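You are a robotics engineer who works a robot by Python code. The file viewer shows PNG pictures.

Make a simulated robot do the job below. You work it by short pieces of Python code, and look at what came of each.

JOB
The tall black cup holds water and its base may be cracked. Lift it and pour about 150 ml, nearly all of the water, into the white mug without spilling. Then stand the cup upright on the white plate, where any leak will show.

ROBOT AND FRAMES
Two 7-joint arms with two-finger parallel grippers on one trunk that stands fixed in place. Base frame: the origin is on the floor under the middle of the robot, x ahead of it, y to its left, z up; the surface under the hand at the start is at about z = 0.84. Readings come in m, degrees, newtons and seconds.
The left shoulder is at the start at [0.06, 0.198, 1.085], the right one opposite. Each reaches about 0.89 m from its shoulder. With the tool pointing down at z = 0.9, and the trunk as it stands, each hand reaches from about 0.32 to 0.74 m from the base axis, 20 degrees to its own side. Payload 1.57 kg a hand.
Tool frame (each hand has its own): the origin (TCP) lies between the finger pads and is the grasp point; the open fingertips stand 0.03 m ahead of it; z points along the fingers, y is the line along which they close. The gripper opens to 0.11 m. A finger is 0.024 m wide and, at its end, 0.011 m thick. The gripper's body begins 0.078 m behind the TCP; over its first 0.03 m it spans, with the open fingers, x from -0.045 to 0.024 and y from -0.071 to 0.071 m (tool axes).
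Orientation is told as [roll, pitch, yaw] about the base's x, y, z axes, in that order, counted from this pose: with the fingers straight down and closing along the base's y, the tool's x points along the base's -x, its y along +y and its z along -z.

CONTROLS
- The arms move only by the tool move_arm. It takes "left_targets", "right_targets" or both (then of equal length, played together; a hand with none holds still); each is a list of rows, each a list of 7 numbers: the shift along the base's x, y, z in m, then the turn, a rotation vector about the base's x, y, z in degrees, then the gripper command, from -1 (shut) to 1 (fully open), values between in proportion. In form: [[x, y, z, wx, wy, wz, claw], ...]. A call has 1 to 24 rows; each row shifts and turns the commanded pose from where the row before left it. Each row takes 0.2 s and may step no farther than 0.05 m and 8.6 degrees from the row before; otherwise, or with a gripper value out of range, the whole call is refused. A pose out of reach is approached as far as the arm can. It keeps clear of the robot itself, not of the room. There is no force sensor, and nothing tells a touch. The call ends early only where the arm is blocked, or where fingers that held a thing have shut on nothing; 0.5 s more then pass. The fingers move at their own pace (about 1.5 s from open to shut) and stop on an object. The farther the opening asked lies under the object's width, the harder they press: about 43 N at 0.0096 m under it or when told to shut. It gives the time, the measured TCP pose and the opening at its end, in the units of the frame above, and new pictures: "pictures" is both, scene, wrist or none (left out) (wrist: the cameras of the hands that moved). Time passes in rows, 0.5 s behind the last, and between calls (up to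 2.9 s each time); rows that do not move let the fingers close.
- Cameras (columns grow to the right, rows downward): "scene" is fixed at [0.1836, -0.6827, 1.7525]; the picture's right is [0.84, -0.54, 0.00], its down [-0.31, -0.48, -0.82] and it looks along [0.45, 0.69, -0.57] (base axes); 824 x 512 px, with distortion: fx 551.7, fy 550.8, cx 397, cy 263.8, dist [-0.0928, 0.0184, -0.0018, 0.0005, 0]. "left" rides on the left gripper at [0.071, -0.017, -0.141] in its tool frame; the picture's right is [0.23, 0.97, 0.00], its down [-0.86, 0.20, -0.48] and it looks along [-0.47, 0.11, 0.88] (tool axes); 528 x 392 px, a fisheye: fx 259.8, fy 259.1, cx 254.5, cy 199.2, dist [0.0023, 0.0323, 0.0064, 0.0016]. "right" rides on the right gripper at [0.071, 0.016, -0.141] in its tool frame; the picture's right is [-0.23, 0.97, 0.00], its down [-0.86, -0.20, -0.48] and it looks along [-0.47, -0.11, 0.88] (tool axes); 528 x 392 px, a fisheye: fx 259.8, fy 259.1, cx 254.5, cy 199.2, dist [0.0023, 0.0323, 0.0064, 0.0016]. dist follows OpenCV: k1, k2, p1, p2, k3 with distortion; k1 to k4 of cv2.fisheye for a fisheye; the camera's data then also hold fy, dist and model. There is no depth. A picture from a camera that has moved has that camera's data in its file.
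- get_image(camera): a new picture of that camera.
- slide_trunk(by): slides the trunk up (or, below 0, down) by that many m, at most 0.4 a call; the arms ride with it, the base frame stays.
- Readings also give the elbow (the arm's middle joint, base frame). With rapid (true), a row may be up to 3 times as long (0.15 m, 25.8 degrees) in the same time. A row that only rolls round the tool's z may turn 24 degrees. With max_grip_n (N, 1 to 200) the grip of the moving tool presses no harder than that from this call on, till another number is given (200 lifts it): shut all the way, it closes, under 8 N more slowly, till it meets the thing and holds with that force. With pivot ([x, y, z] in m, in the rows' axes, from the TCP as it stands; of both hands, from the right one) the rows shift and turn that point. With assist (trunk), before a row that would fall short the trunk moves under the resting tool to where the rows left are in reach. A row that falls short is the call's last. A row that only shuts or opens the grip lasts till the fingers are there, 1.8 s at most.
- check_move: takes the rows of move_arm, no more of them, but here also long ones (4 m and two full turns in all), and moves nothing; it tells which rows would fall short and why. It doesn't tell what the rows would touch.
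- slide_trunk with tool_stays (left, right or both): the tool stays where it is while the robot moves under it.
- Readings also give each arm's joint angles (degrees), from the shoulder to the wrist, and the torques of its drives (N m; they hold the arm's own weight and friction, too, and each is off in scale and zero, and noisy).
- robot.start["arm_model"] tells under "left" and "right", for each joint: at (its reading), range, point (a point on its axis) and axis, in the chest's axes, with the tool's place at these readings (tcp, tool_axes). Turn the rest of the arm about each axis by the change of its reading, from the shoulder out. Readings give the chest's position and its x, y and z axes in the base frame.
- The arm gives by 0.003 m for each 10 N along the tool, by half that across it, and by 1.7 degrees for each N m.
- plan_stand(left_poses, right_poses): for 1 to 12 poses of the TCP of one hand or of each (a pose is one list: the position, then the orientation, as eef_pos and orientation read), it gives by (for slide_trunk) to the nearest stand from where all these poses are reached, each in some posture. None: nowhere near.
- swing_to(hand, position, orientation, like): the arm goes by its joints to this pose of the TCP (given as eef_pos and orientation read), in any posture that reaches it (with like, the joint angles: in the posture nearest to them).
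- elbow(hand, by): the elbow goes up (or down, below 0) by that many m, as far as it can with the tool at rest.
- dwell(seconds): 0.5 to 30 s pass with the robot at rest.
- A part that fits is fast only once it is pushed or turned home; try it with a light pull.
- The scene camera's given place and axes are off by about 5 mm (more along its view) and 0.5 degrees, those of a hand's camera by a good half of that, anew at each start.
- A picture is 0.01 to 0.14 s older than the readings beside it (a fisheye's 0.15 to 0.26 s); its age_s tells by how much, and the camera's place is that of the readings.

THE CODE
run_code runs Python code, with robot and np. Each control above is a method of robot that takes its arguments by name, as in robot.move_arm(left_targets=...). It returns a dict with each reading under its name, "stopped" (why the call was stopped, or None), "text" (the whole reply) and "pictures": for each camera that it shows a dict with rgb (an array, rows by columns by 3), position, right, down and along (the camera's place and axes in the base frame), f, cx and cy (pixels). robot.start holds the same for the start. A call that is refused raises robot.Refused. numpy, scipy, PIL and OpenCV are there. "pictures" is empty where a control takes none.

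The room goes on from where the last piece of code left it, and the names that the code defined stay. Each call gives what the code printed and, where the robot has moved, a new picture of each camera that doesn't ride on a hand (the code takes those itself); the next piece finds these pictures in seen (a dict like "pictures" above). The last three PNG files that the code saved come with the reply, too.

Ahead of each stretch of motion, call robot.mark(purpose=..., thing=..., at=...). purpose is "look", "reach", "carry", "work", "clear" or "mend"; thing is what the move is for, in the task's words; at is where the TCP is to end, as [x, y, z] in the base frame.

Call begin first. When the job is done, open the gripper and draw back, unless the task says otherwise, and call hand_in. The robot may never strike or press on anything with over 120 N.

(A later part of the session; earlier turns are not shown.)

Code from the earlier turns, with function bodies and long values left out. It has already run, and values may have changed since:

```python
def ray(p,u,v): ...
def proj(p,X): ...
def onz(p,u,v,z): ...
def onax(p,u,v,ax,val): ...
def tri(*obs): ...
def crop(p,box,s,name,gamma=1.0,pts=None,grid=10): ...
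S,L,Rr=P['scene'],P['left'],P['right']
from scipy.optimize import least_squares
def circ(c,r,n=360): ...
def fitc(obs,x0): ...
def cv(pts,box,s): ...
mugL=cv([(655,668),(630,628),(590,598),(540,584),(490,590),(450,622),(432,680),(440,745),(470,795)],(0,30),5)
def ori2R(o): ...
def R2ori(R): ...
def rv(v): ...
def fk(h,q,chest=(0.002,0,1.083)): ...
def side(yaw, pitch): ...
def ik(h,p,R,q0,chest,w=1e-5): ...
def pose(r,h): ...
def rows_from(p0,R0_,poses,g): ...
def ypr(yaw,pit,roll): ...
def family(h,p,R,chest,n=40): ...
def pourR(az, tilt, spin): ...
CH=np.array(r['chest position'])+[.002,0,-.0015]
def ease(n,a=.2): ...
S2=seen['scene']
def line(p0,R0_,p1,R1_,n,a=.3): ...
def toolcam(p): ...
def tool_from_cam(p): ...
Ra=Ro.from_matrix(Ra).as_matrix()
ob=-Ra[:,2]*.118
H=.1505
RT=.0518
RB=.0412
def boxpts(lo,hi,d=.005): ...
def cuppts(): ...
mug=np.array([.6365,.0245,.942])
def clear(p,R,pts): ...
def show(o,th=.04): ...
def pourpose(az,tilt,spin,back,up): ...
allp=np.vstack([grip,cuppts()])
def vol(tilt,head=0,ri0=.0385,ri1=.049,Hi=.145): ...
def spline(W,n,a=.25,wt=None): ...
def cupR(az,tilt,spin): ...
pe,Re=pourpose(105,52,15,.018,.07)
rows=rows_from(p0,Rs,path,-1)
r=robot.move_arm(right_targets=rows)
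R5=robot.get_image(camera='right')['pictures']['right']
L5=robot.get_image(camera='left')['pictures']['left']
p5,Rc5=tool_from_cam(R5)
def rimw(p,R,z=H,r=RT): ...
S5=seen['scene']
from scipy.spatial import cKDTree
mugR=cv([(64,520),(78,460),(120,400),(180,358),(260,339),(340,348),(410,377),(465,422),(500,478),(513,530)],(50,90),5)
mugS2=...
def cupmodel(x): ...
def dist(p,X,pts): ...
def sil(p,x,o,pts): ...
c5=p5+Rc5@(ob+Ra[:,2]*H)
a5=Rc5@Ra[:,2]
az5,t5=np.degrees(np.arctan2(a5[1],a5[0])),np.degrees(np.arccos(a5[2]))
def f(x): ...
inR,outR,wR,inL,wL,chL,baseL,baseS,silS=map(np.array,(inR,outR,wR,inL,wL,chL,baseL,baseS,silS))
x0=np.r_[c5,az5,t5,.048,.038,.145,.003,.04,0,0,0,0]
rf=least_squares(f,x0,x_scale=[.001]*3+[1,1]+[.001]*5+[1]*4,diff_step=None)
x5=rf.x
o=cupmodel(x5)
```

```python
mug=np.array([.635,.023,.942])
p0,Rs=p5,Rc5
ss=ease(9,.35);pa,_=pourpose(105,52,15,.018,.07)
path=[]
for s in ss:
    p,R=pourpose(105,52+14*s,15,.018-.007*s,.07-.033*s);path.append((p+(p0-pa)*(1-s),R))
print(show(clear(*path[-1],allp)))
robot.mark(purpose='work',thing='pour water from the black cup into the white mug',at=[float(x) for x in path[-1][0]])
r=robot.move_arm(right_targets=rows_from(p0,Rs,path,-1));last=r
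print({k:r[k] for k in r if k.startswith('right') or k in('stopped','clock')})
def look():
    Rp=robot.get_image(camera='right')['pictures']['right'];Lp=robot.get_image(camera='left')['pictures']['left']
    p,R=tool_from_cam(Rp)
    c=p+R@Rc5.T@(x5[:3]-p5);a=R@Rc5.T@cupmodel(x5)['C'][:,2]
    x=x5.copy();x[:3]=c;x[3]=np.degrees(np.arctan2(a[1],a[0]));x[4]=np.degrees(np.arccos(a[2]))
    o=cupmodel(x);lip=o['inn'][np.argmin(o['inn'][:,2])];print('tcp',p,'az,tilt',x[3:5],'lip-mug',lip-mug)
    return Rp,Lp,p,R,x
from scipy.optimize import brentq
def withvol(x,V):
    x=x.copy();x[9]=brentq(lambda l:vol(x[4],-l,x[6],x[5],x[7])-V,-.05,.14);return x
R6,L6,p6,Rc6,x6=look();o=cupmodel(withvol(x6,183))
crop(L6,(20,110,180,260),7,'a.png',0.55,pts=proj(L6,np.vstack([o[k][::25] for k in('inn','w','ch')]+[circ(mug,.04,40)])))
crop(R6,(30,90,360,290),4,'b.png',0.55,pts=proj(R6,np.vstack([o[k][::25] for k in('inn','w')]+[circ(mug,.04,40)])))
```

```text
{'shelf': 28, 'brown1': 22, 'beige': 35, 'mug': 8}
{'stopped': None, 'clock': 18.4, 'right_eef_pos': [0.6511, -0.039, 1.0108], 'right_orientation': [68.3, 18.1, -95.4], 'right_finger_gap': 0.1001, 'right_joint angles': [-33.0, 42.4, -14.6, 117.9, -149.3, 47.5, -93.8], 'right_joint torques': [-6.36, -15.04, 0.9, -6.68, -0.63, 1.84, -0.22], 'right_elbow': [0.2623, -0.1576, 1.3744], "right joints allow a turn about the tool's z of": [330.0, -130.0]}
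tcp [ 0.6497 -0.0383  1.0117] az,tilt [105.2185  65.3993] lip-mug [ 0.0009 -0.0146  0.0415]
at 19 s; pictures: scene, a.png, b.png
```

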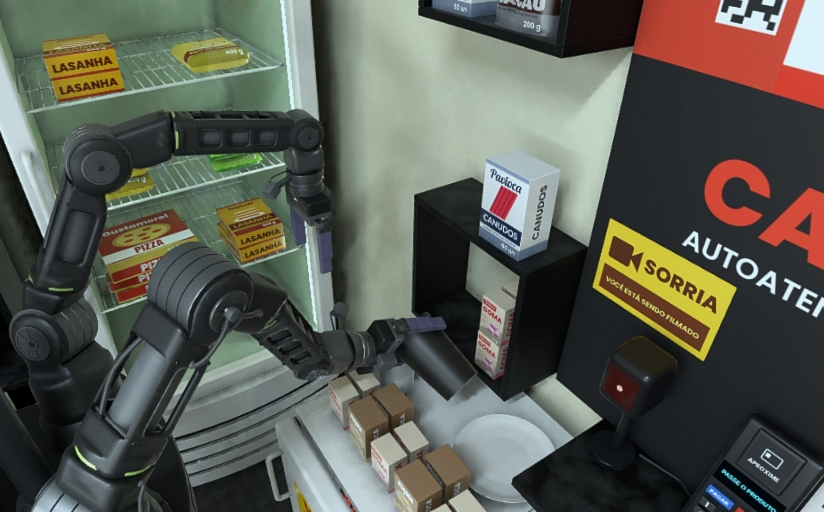

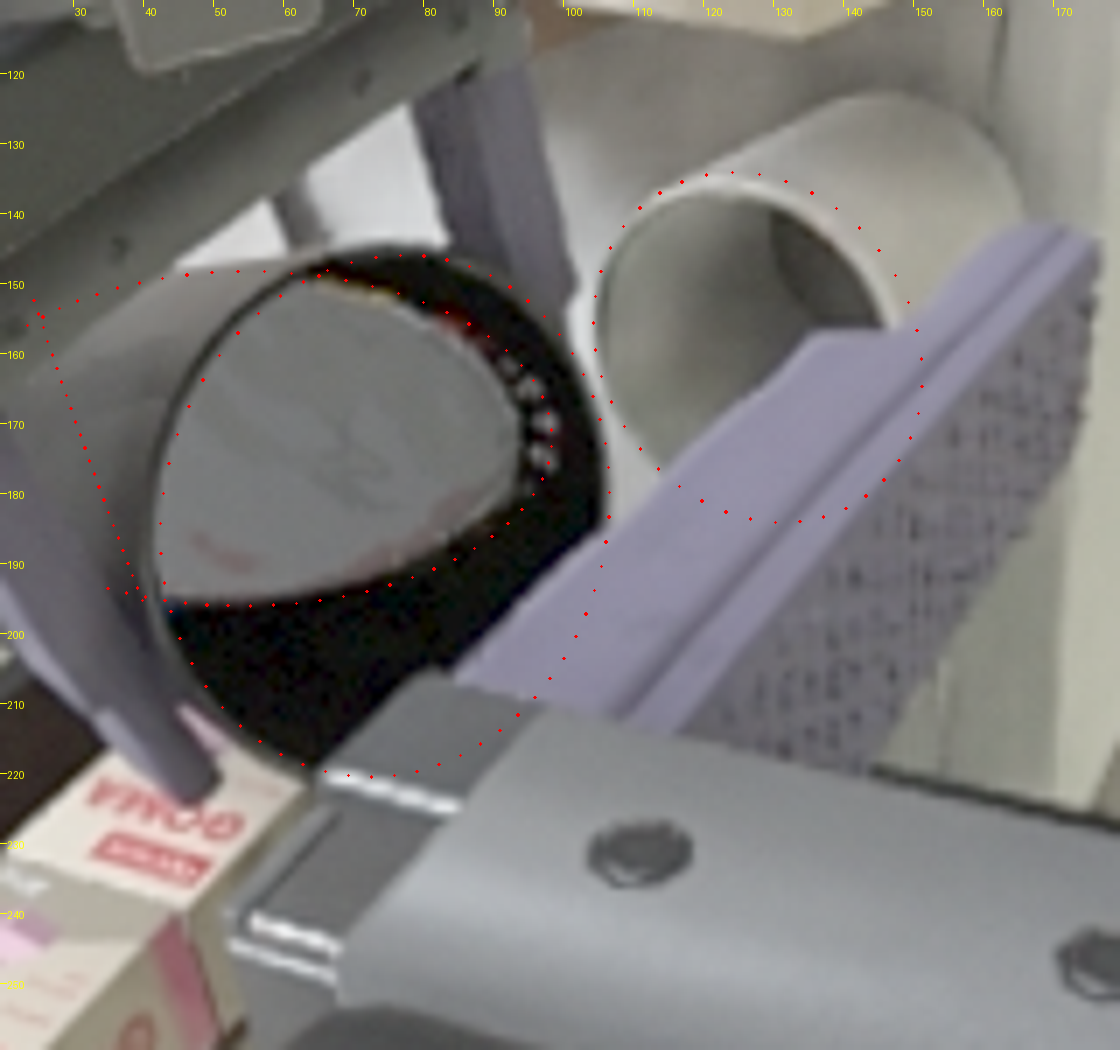

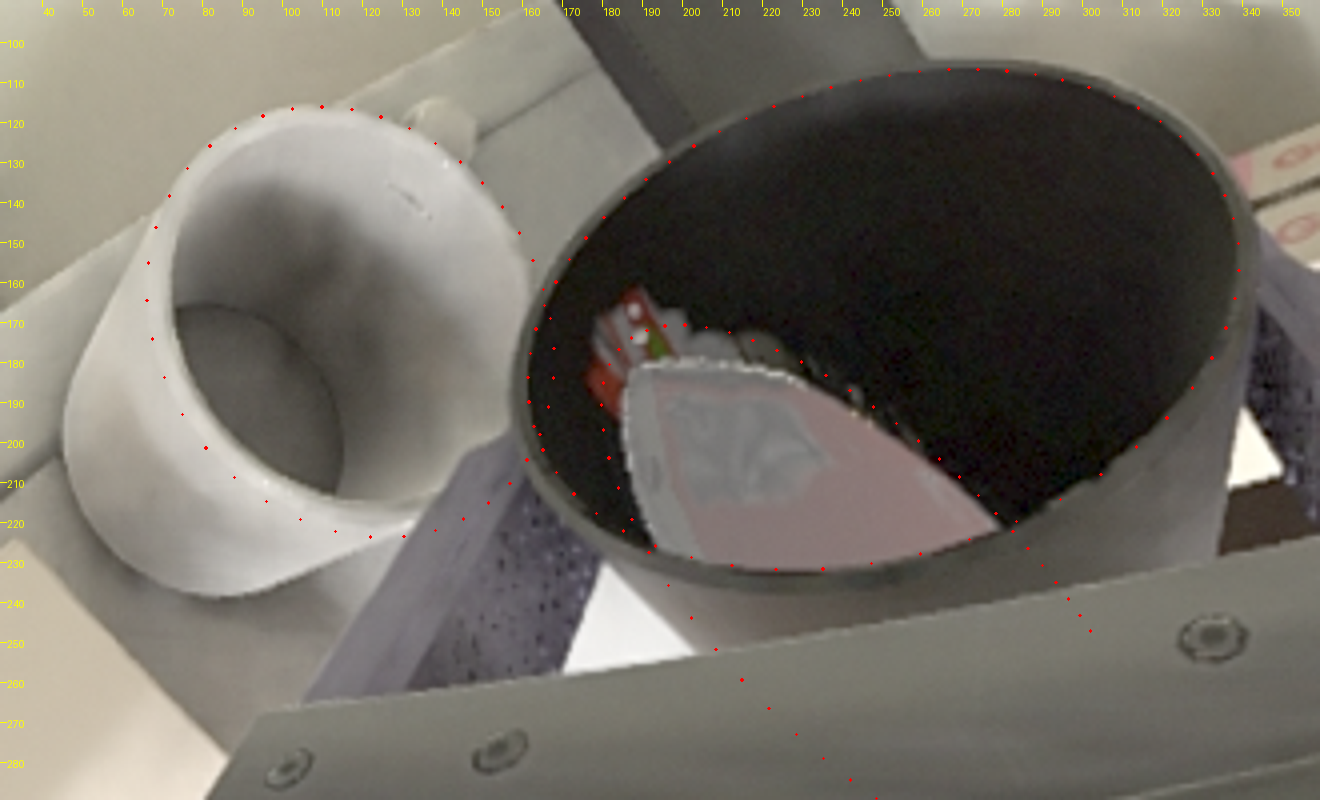

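```python
R6,L6,p6,Rc6,x6=look();o=cupmodel(withvol(x6,165))
crop(L6,(20,110,180,260),7,'a.png',0.55,pts=proj(L6,np.vstack([o[k][::25] for k in('inn','w','ch')]+[circ(mug,.04,40)])))
crop(R6,(30,90,360,290),4,'b.png',0.55,pts=proj(R6,np.vstack([o[k][::25] for k in('inn','w')]+[circ(mug,.04,40)])))
# mug floor
fl6=cv([(178,308),(220,303),(270,318),(315,355),(340,410),(343,460)],(30,90),4)
fl5=cv([(118,620),(160,577),(230,556),(300,570),(350,612),(380,680)],(50,90),5)
flL=cv([(770,215),(778,255),(800,295),(830,325)],(20,110),7)
print(fitc([(R6,fl6),(R5,fl5),(L6,flL)],[.635,.023,.85,.035]))
for z in (.845,.85,.855,.86): print(z,np.array([np.hypot(*(onz(c,u,v,z)[:2]-mug[:2])) for c,pp in ((R6,fl6),(R5,fl5),(L6,flL)) for u,v in pp]))
```

```text
tcp [ 0.6497 -0.0384  1.0117] az,tilt [105.2141  65.4027] lip-mug [ 0.0009 -0.0147  0.0415]
(array([0.6345, 0.0233, 0.8621, 0.0319]), array([ 0.0008,  0.0011,  0.001 ,  0.0008, -0.0004, -0.0013, -0.0012, -0.001 , -0.0005,  0.0005,  0.0006,  0.0006,  0.0021,  0.0005, -0.0013, -0.0023]))
0.845 [0.0385 0.0406 0.0419 0.0423 0.0401 0.0375 0.0342 0.0365 0.0386 0.0399 0.0392 0.0371 0.0418 0.0415 0.0404 0.0392]
0.85 [0.0368 0.0383 0.0392 0.0393 0.0374 0.0353 0.0332 0.0349 0.0364 0.0376 0.0371 0.0355 0.0393 0.0386 0.0374 0.0362]
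0.855 [0.0351 0.036  0.0365 0.0364 0.0347 0.0331 0.0322 0.0333 0.0343 0.0353 0.035  0.034  0.037  0.0359 0.0344 0.0333]
0.86 [0.0335 0.0339 0.0337 0.0335 0.032  0.0309 0.0314 0.0317 0.0321 0.033  0.0329 0.0326 0.0347 0.0331 0.0314 0.0303]
at 19 s; pictures: a.png, b.png
```

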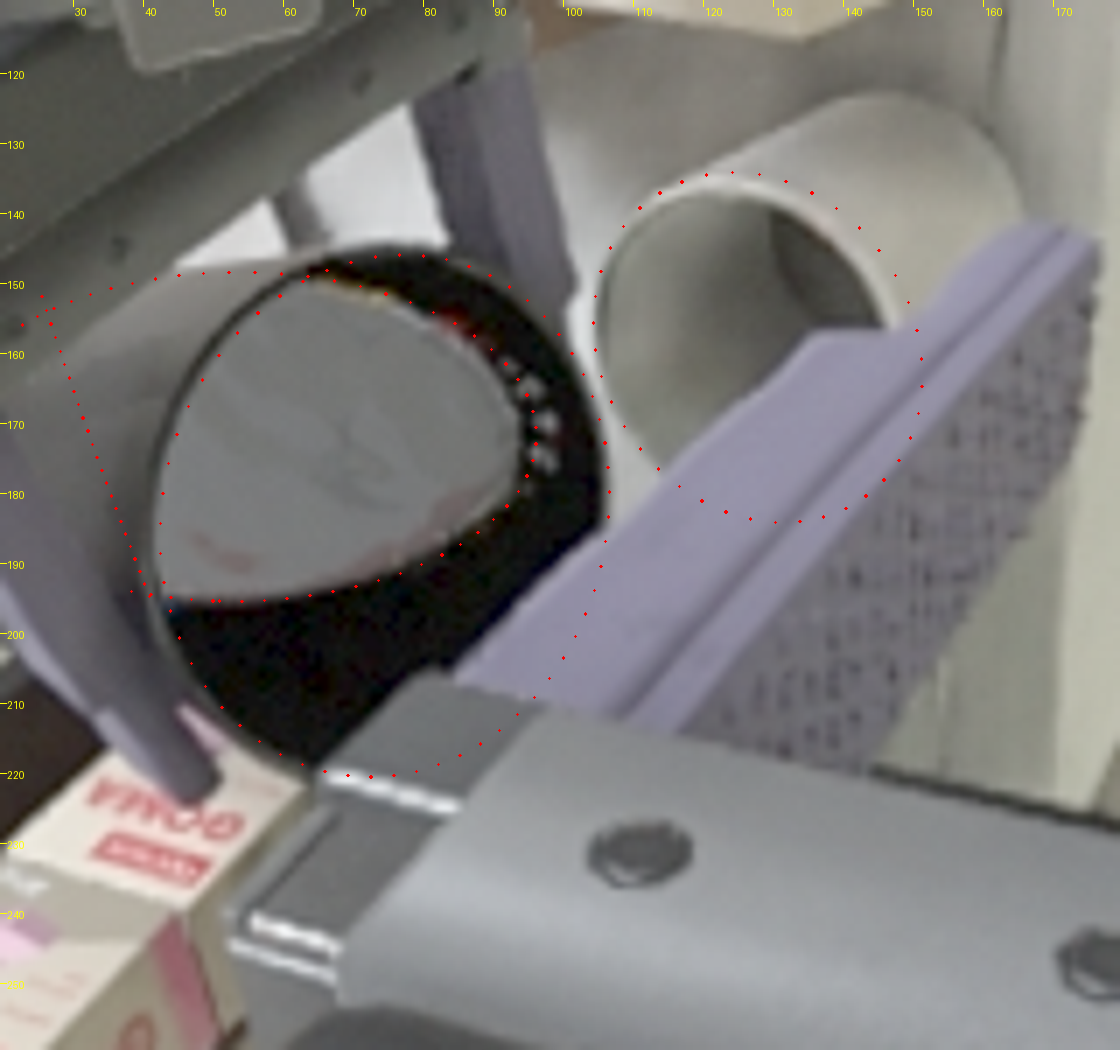

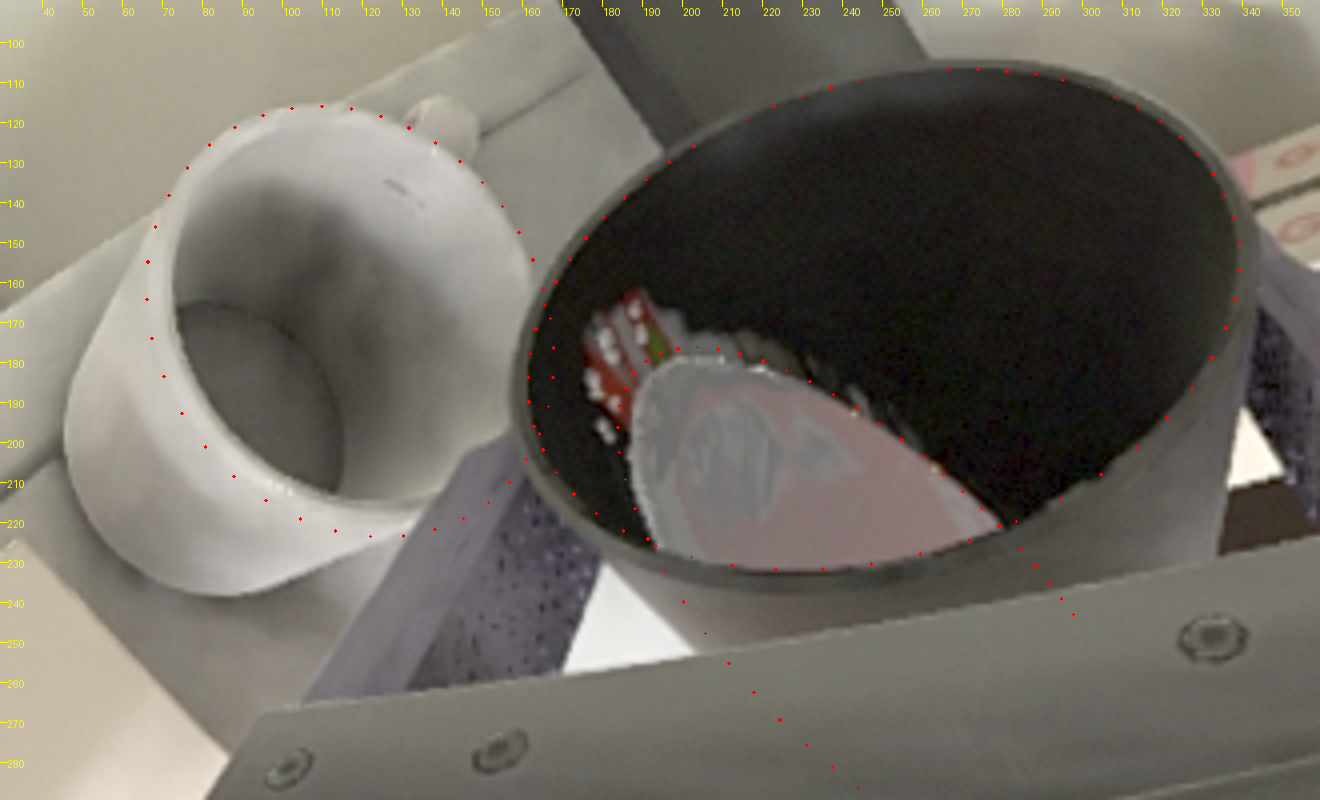

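```python
def lipof(x):
    o=cupmodel(x);return o['inn'][np.argmin(o['inn'][:,2])]
def tiltpath(p,R,x,t1,lip1,ss):
    l0=lipof(x);axv=rv([0,0,x[3]-90])@[-1,0,0];out=[]
    for s in ss:
        Q=rv(axv*(t1-x[4])*s);out.append((l0+(lip1-l0)*s+Q@(p-l0),Q@R))
    return out
path=tiltpath(p6,Rc6,x6,81,mug+[.002,-.013,.037],ease(24,.08))
print([show(clear(*q,allp)) for q in path[::8]+path[-1:]])
robot.mark(purpose='work',thing='pour water from the black cup into the white mug',at=[float(x) for x in path[-1][0]])
r=robot.move_arm(right_targets=rows_from(p6,Rc6,path,-1));last=r
print({k:r[k] for k in r if k.startswith('right') or k in('stopped','clock')})
R7,L7,p7,Rc7,x7=look();o=cupmodel(withvol(x7,30))
crop(L7,(20,110,180,260),7,'a.png',0.55,pts=proj(L7,np.vstack([o[k][::25] for k in('inn','w')]+[circ(mug,.04,40)])))
crop(R7,(30,50,360,290),4,'b.png',0.65,pts=proj(R7,np.vstack([o[k][::25] for k in('inn','w')]+[circ(mug,.04,40)])))
```

```text
[{'shelf': 29, 'brown1': 20, 'beige': 33, 'mug': 7}, {'shelf': 28, 'brown1': 20, 'beige': 34, 'mug': 9}, {'shelf': 28, 'brown1': 21, 'beige': 35, 'mug': 10}, {'shelf': 28, 'brown1': 22, 'beige': 36, 'mug': 12}]
{'stopped': None, 'clock': 24.1, 'right_eef_pos': [0.6481, -0.0277, 1.018], 'right_orientation': [73.7, 3.2, -94.3], 'right_finger_gap': 0.1003, 'right_joint angles': [-40.7, 47.1, -18.6, 116.1, -140.8, 53.4, -108.1], 'right_joint torques': [-5.14, -14.74, -0.36, -6.41, -0.71, 1.85, -0.05], 'right_elbow': [0.2572, -0.1166, 1.3705], "right joints allow a turn about the tool's z of": [330.0, -140.0]}
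tcp [ 0.6481 -0.0277  1.0192] az,tilt [105.2518  81.2092] lip-mug [ 0.0017 -0.0132  0.0368]
at 26 s; pictures: scene, a.png, b.png
```

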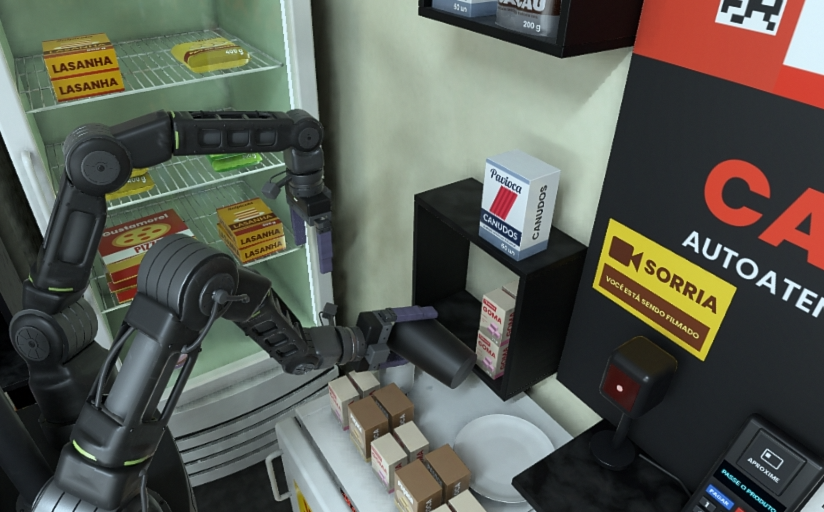

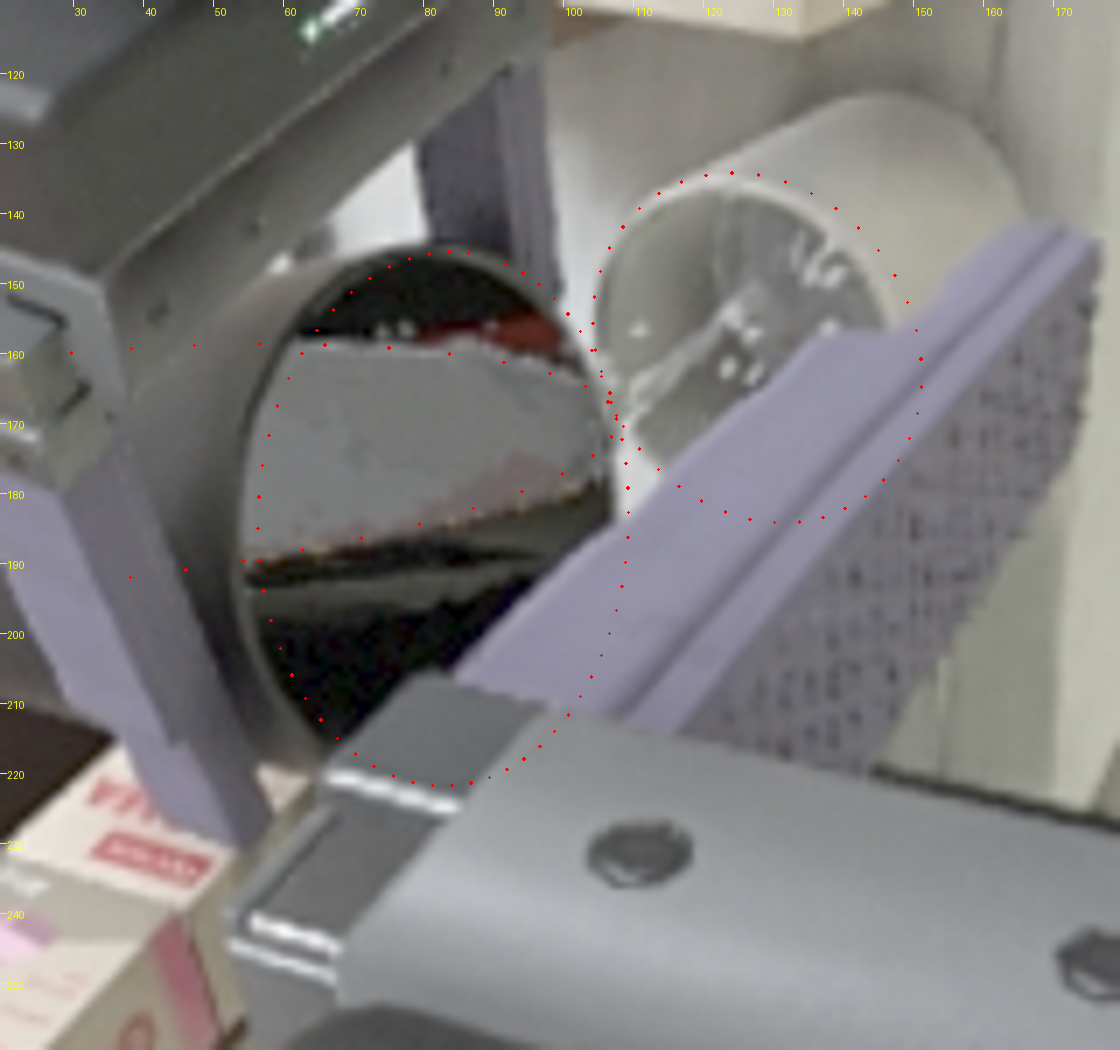

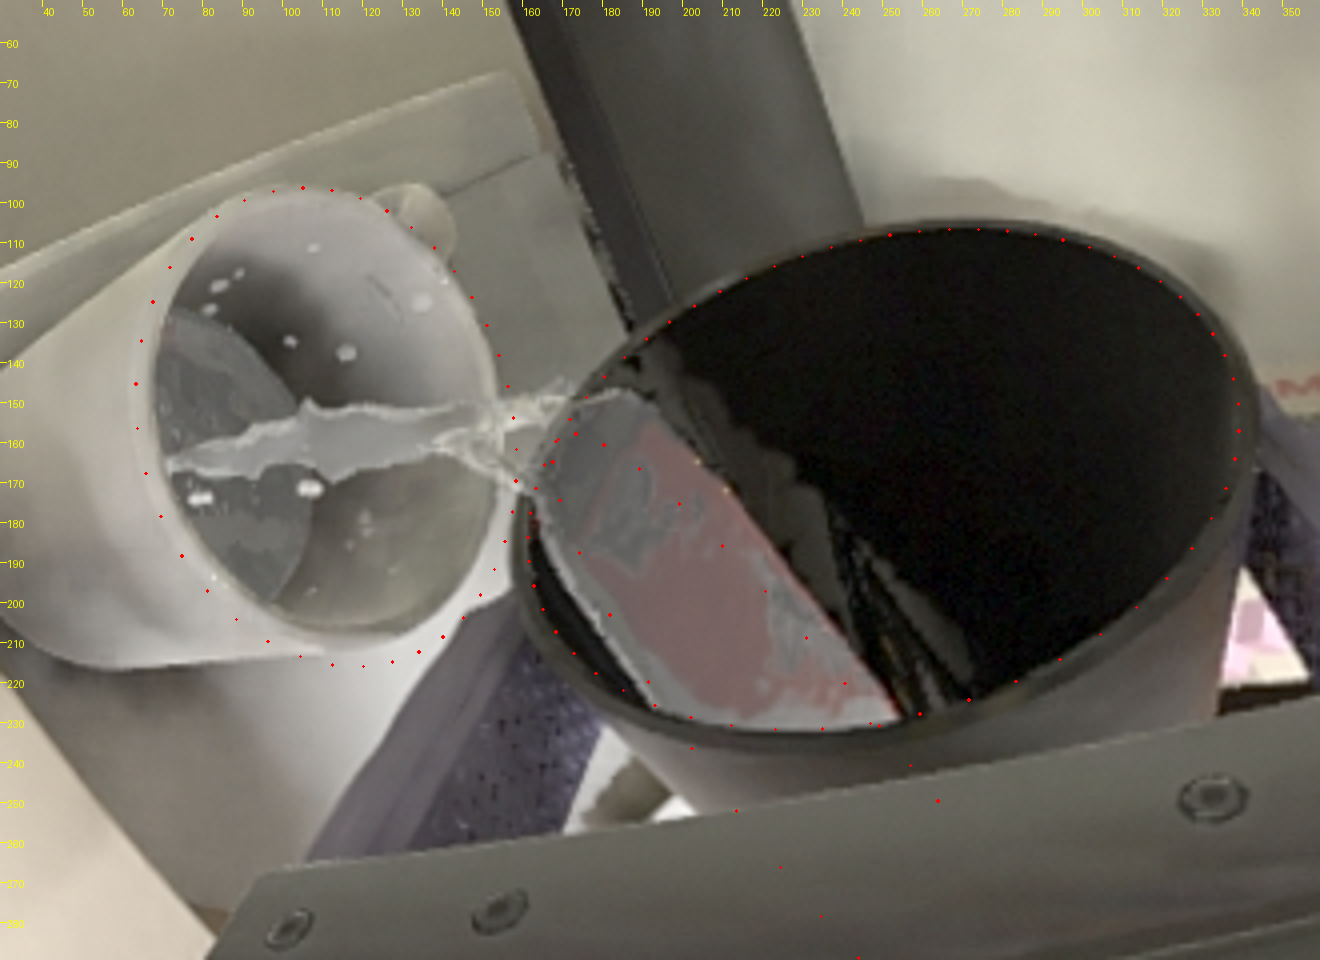

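```python
R8,L8,p8,Rc8,x8=look()
lv=np.vstack([circ([*mug[:2],z],.0345,60) for z in (.88,.90)])
ws=np.vstack([cupmodel(withvol(x8,V))['w'][::10] for V in (30,50)])
crop(L8,(20,110,180,260),7,'a.png',0.55,pts=proj(L8,np.vstack([ws,lv])))
crop(R8,(30,70,290,260),5,'b.png',0.65,pts=proj(R8,np.vstack([ws,lv])))
```

```text
tcp [ 0.648  -0.0277  1.0193] az,tilt [105.2569  81.2227] lip-mug [ 0.0016 -0.0132  0.0368]
at 30 s; pictures: a.png, b.png
```

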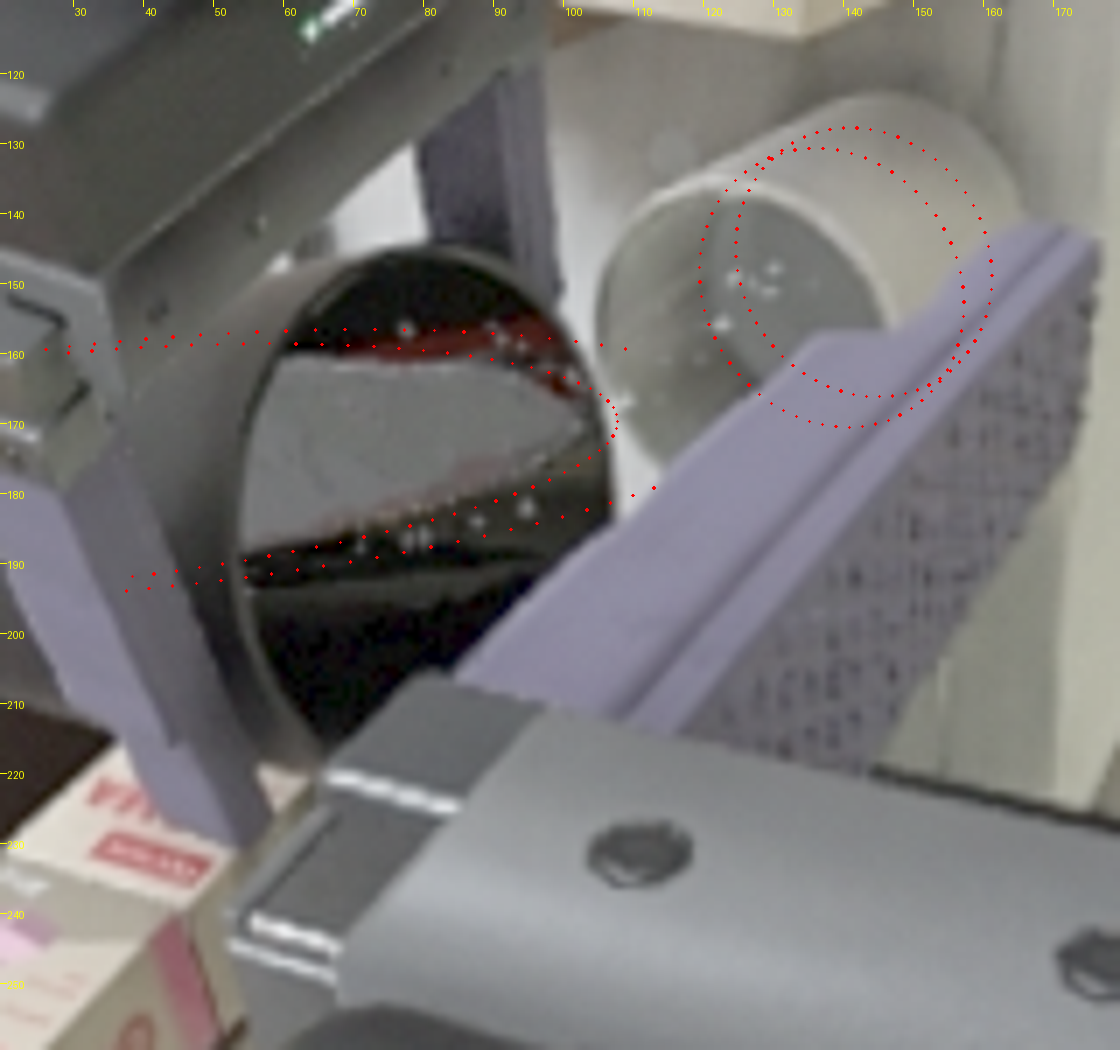

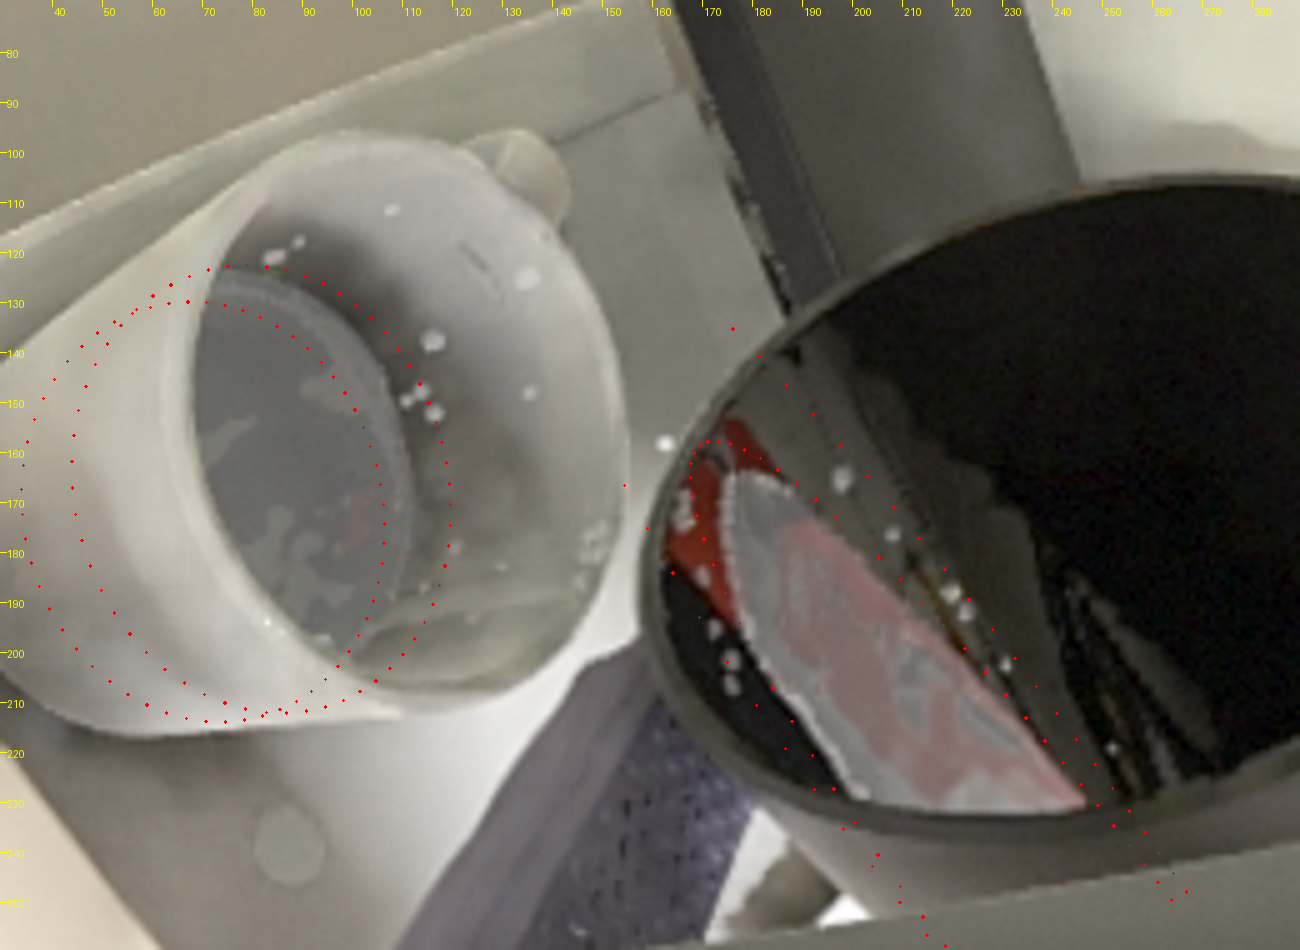

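```python
def tiltposes(p,R,x,seq):
    l0=lipof(x);axv=rv([0,0,x[3]-90])@[-1,0,0];fw=rv([0,0,x[3]])@[1,0,0];out=[]
    for t,f_,u in seq:
        Q=rv(axv*(t-x[4]));out.append((mug+fw*f_+[-.001,0,u]+Q@(p-l0),Q@R))
    return out
seq=[(81.4,-.011,.038),(82,-.007,.040),(82.7,-.002,.041),(83.2,.002,.042),(83.3,.004,.042),(83.3,.005,.042),(83.3,.005,.042),(83.1,.005,.042),(81.5,.005,.043),(78,.005,.047),(73,.005,.053),(67,.005,.062),(62,.004,.070),(59,.003,.076),(58,.003,.078)]
path=tiltposes(p8,Rc8,x8,seq)
cl=[min(clear(*q,allp).values()) for q in path];print(np.round(np.array(cl)*1000), show(clear(*path[5],allp)))
if min(cl)>.006:
    robot.mark(purpose='work',thing='pour water from the black cup into the white mug',at=[float(x) for x in path[-1][0]])
    r=robot.move_arm(right_targets=rows_from(p8,Rc8,path,-1));last=r
    print({k:r[k] for k in r if k.startswith('right') or k in('stopped','clock')})
R9,L9,p9,Rc9,x9=look()
ws=np.vstack([cupmodel(withvol(x9,V))['w'][::20] for V in (10,20)])
crop(L9,(20,110,180,260),7,'a.png',0.55,pts=proj(L9,np.vstack([ws,lv])))
crop(R9,(30,100,290,300),5,'b.png',0.65,pts=proj(R9,np.vstack([lv])))
```

```text
[12. 14. 16. 17. 17. 17. 17. 17. 16. 17. 19. 23. 28. 32. 33.] {'shelf': 33, 'brown1': 35, 'lefthand': 23, 'mug': 17}
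{'stopped': None, 'clock': 33.7, 'right_eef_pos': [0.6489, -0.024, 1.0402], 'right_orientation': [65.1, 25.1, -96.9], 'right_finger_gap': 0.1002, 'right_joint angles': [-33.4, 37.5, -12.8, 117.6, -146.4, 41.8, -92.1], 'right_joint torques': [-5.33, -13.71, 1.37, -7.19, -0.75, 1.48, -0.08], 'right_elbow': [0.2392, -0.1699, 1.3883], "right joints allow a turn about the tool's z of": [340.0, -120.0]}
tcp [ 0.6502 -0.0233  1.0399] az,tilt [104.9323  57.8826] lip-mug [0.0008 0.0036 0.0763]
at 34 s; pictures: scene, a.png, b.png
```

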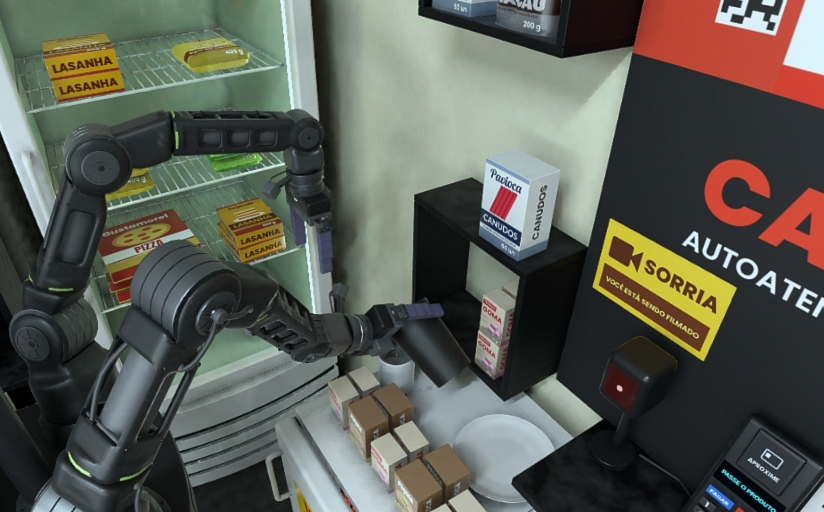

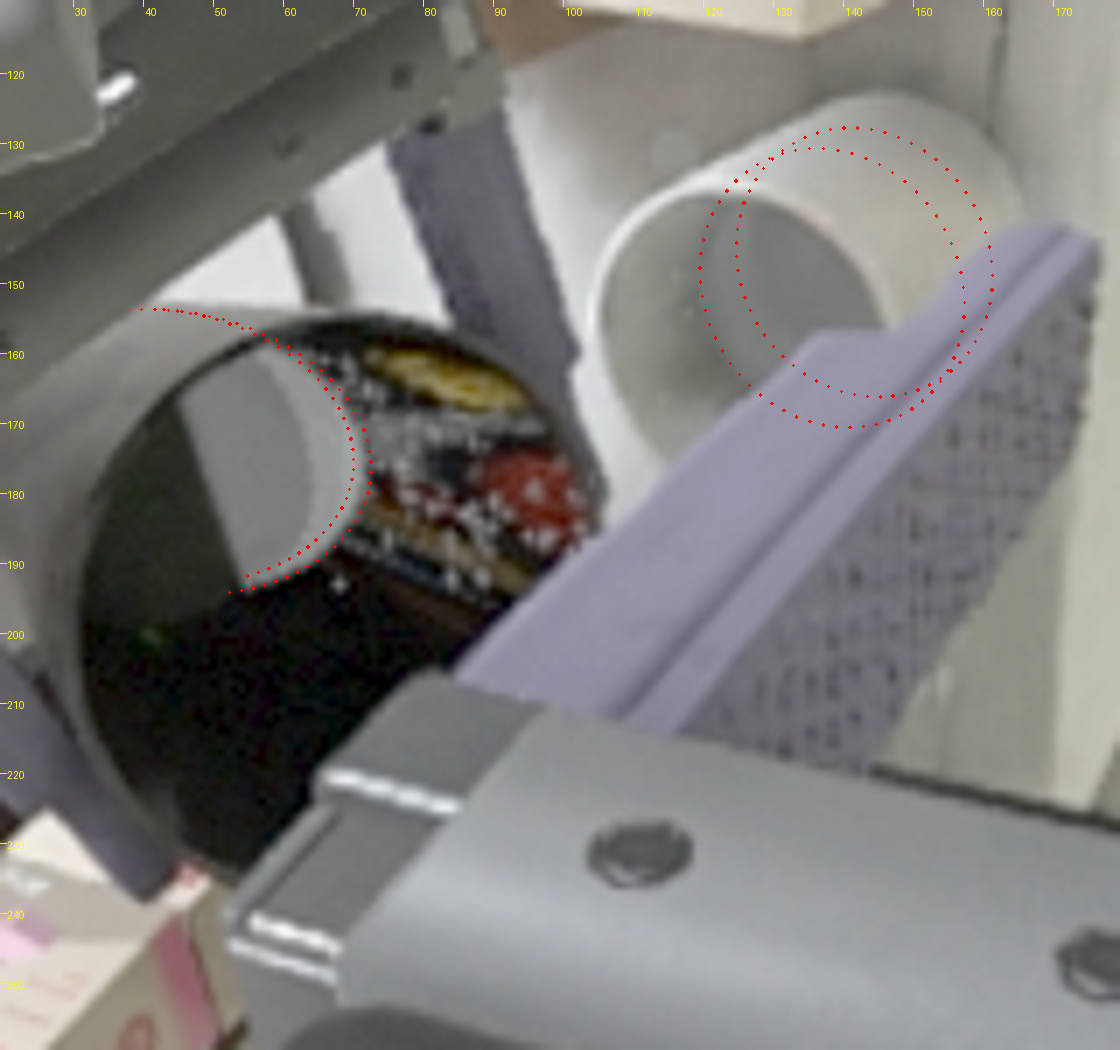

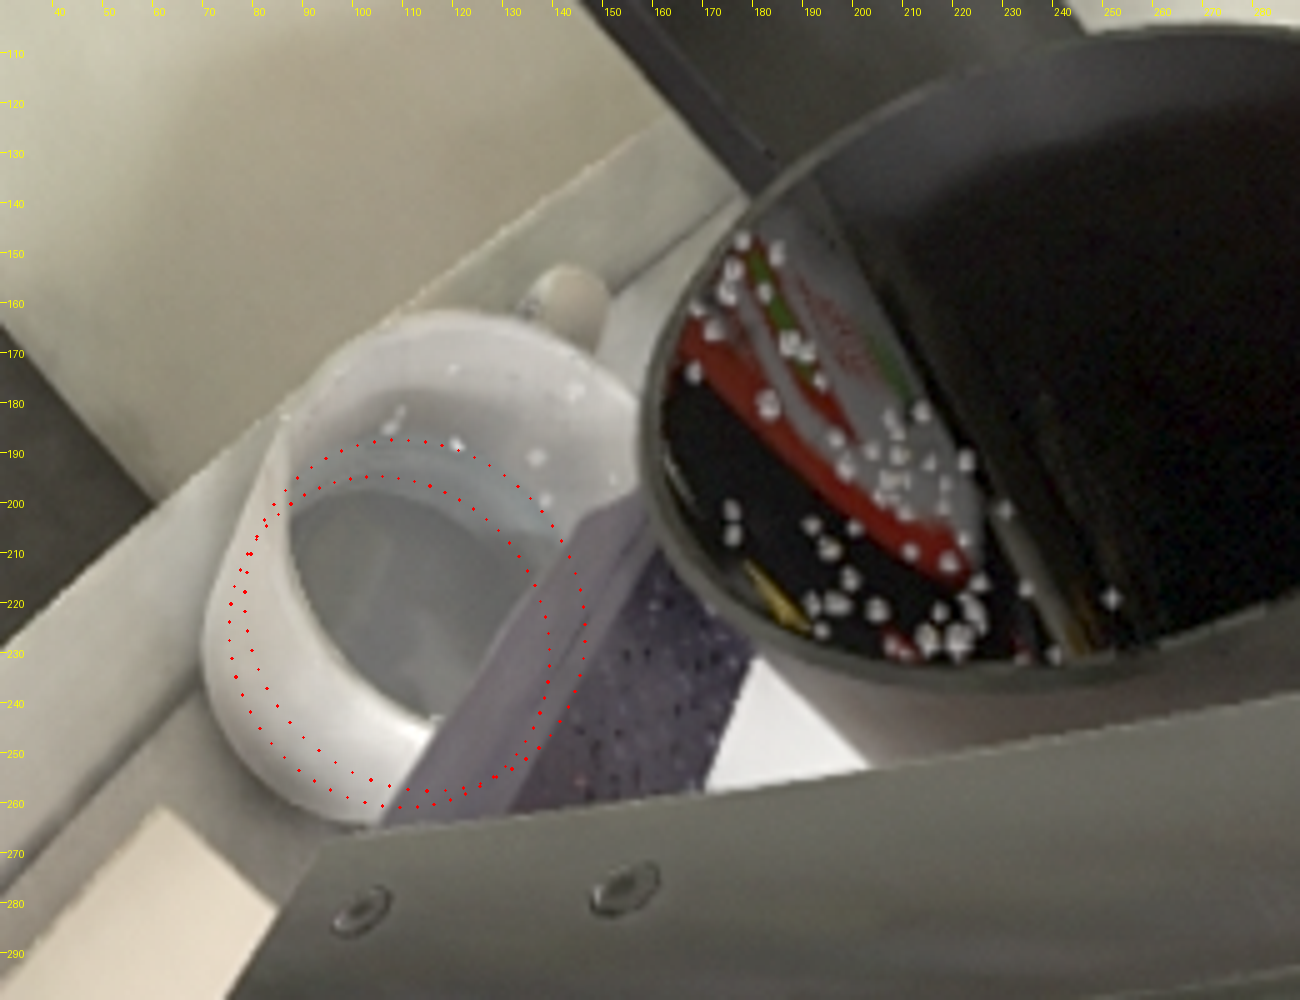

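```python
plate=np.array([.700,-.257]);qn=np.array(last['right_joint angles'])
for yE in (0,5,10,15,20):
    W=[[*p9,58.2,15],[.652,-.06,1.07,38,12],[.658,-.14,1.09,14,(yE-15+10)/2],[.675,-.225,1.08,1,yE-15],[.697,-.255,1.045,0,yE-15],[*plate,1.015,0,yE-15]]
    X=spline(W,19,.25,wt=[.07,.085,.08,.05,.03])
    path=[(x[:3],cupR(105,x[3],x[4])) for x in X]
    ext=path+[(np.r_[plate,z],path[-1][1]) for z in (.99,.962)]+[(np.r_[plate,.962]-path[-1][1][:,2]*d+[0,0,d*.3],path[-1][1]) for d in (.04,.08,.12)]
    rows=rows_from(p9,Rc9,ext,-1)
    q=qn.copy();es=[]
    for p,R in ext[:21]: q,e=ik('right',p,R,q,CH);es.append(e)
    print(yE,robot.check_move(right_targets=rows)['text'],np.round(q),fk('right',q,CH)[2][3],round(max(es),4),max(np.linalg.norm(w[3:6]) for w in rows),min(min(clear(*a,allp).values()) for a in path),show(clear(*ext[20],allp)))
```

```text
0 right hand would fall short: row 21 (row 21: joint 5 at its end (1 is at the shoulder); short by 0.015 m and 0.0 degrees; another posture of the arm reaches the last pose; with assist the robot looks for a place from which the rows are in reach) [  72.  106.   90.  111. -164.   51. -135.] [ 0.1901 -0.423   0.9679] 0.0049 7.904828041325394 0.014263209709397092 {'shelf': 14, 'brown2': 6, 'beige': 23, 'kiosk': 5}
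5 every row is in reach [  71.   86.   78.  110. -164.   40. -115.] [ 0.1949 -0.4659  1.0554] 0.0 7.499700123370755 0.019470631425037913 {'shelf': 19, 'brown2': 5, 'beige': 23, 'kiosk': 6}
10 every row is in reach [  70.   77.   72.  109. -164.   31. -107.] [ 0.1963 -0.4756  1.1024] 0.0 7.160863718293122 0.02432363171349336 {'shelf': 24, 'brown2': 5, 'beige': 22, 'kiosk': 7}
15 every row is in reach [  70.   72.   69.  107. -164.   22. -104.] [ 0.1959 -0.478   1.1264] 0.0 6.9790851390682365 0.025770477917949865 {'shelf': 26, 'brown2': 5, 'beige': 22, 'kiosk': 8}
20 every row is in reach [  69.   69.   66.  104. -164.   13. -103.] [ 0.1965 -0.478   1.1424] 0.0 6.861898294717302 0.025770477917949865 {'shelf': 26, 'brown2': 5, 'beige': 23, 'kiosk': 8}
at 34 s; pictures: scene
```

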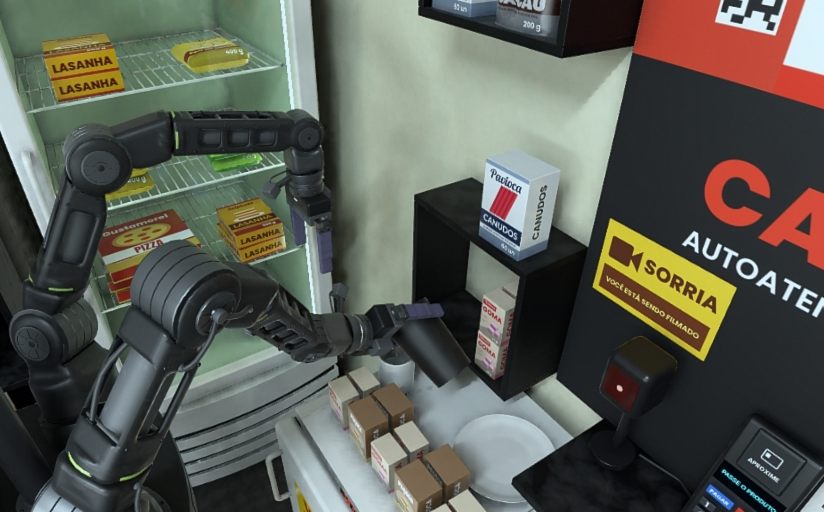

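```python
yE=11;plate=np.array([.702,-.256])
W=[[*p9,58.2,15],[.652,-.06,1.07,38,12],[.658,-.14,1.09,14,(yE-15+10)/2],[.675,-.225,1.08,1,yE-15],[.698,-.254,1.043,0,yE-15],[*plate,1.01,0,yE-15]]
X=spline(W,20,.25,wt=[.07,.085,.08,.055,.033])
path=[(x[:3],cupR(105,x[3],x[4])) for x in X]
ext=path+[(np.r_[plate,z],path[-1][1]) for z in (.99,.975,.96)]
c=robot.check_move(right_targets=rows_from(p9,Rc9,ext,-1))['text'];print(c)
if c.startswith('every'):
    robot.mark(purpose='carry',thing='tall black cup to the white plate',at=[.702,-.256,.968])
    r=robot.move_arm(right_targets=rows_from(p9,Rc9,path,-1));last=r
    print({k:r[k] for k in r if k.startswith('right') or k in('stopped','clock','chest position')})
    R10,L10,p10,Rc10,x10=look();S10=robot.get_image(camera='scene')['pictures']['scene']
    pl=circ([.7001,-.2574,.8655],.0995,80)
    crop(R10,(0,0,528,392),3,'a.png',0.8,pts=np.vstack([proj(R10,pl),proj(R10,cupmodel(x10)['inn'][::25])]),grid=20)
    crop(L10,(0,60,180,260),6,'b.png',0.7,pts=proj(L10,np.vstack([pl,cupmodel(x10)['base'][::25]])))
    crop(S10,(400,340,620,512),6,'c.png',0.6,pts=proj(S10,np.vstack([pl,cupmodel(x10)['base'][::25]])))
```

```text
every row is in reach
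{'stopped': None, 'clock': 39.1, 'right_eef_pos': [0.7014, -0.2566, 1.0093], 'right_orientation': [-0.4, 69.6, -169.8], 'right_finger_gap': 0.1002, 'right_joint angles': [65.7, 59.4, 66.7, 109.7, -163.7, 26.1, -90.3], 'right_joint torques': [-5.59, -13.21, 10.02, -1.9, -0.85, 0.01, -0.02], 'right_elbow': [0.2031, -0.4658, 1.1948], "right joints allow a turn about the tool's z of": [340.0, -80.0], 'chest position': [0.0032, -0.001, 1.1399]}
tcp [ 0.7023 -0.2576  1.0099] az,tilt [-42.2545   0.4637] lip-mug [ 0.1015 -0.3144  0.1   ]
at 39 s; pictures: scene, a.png, b.png, c.png
```

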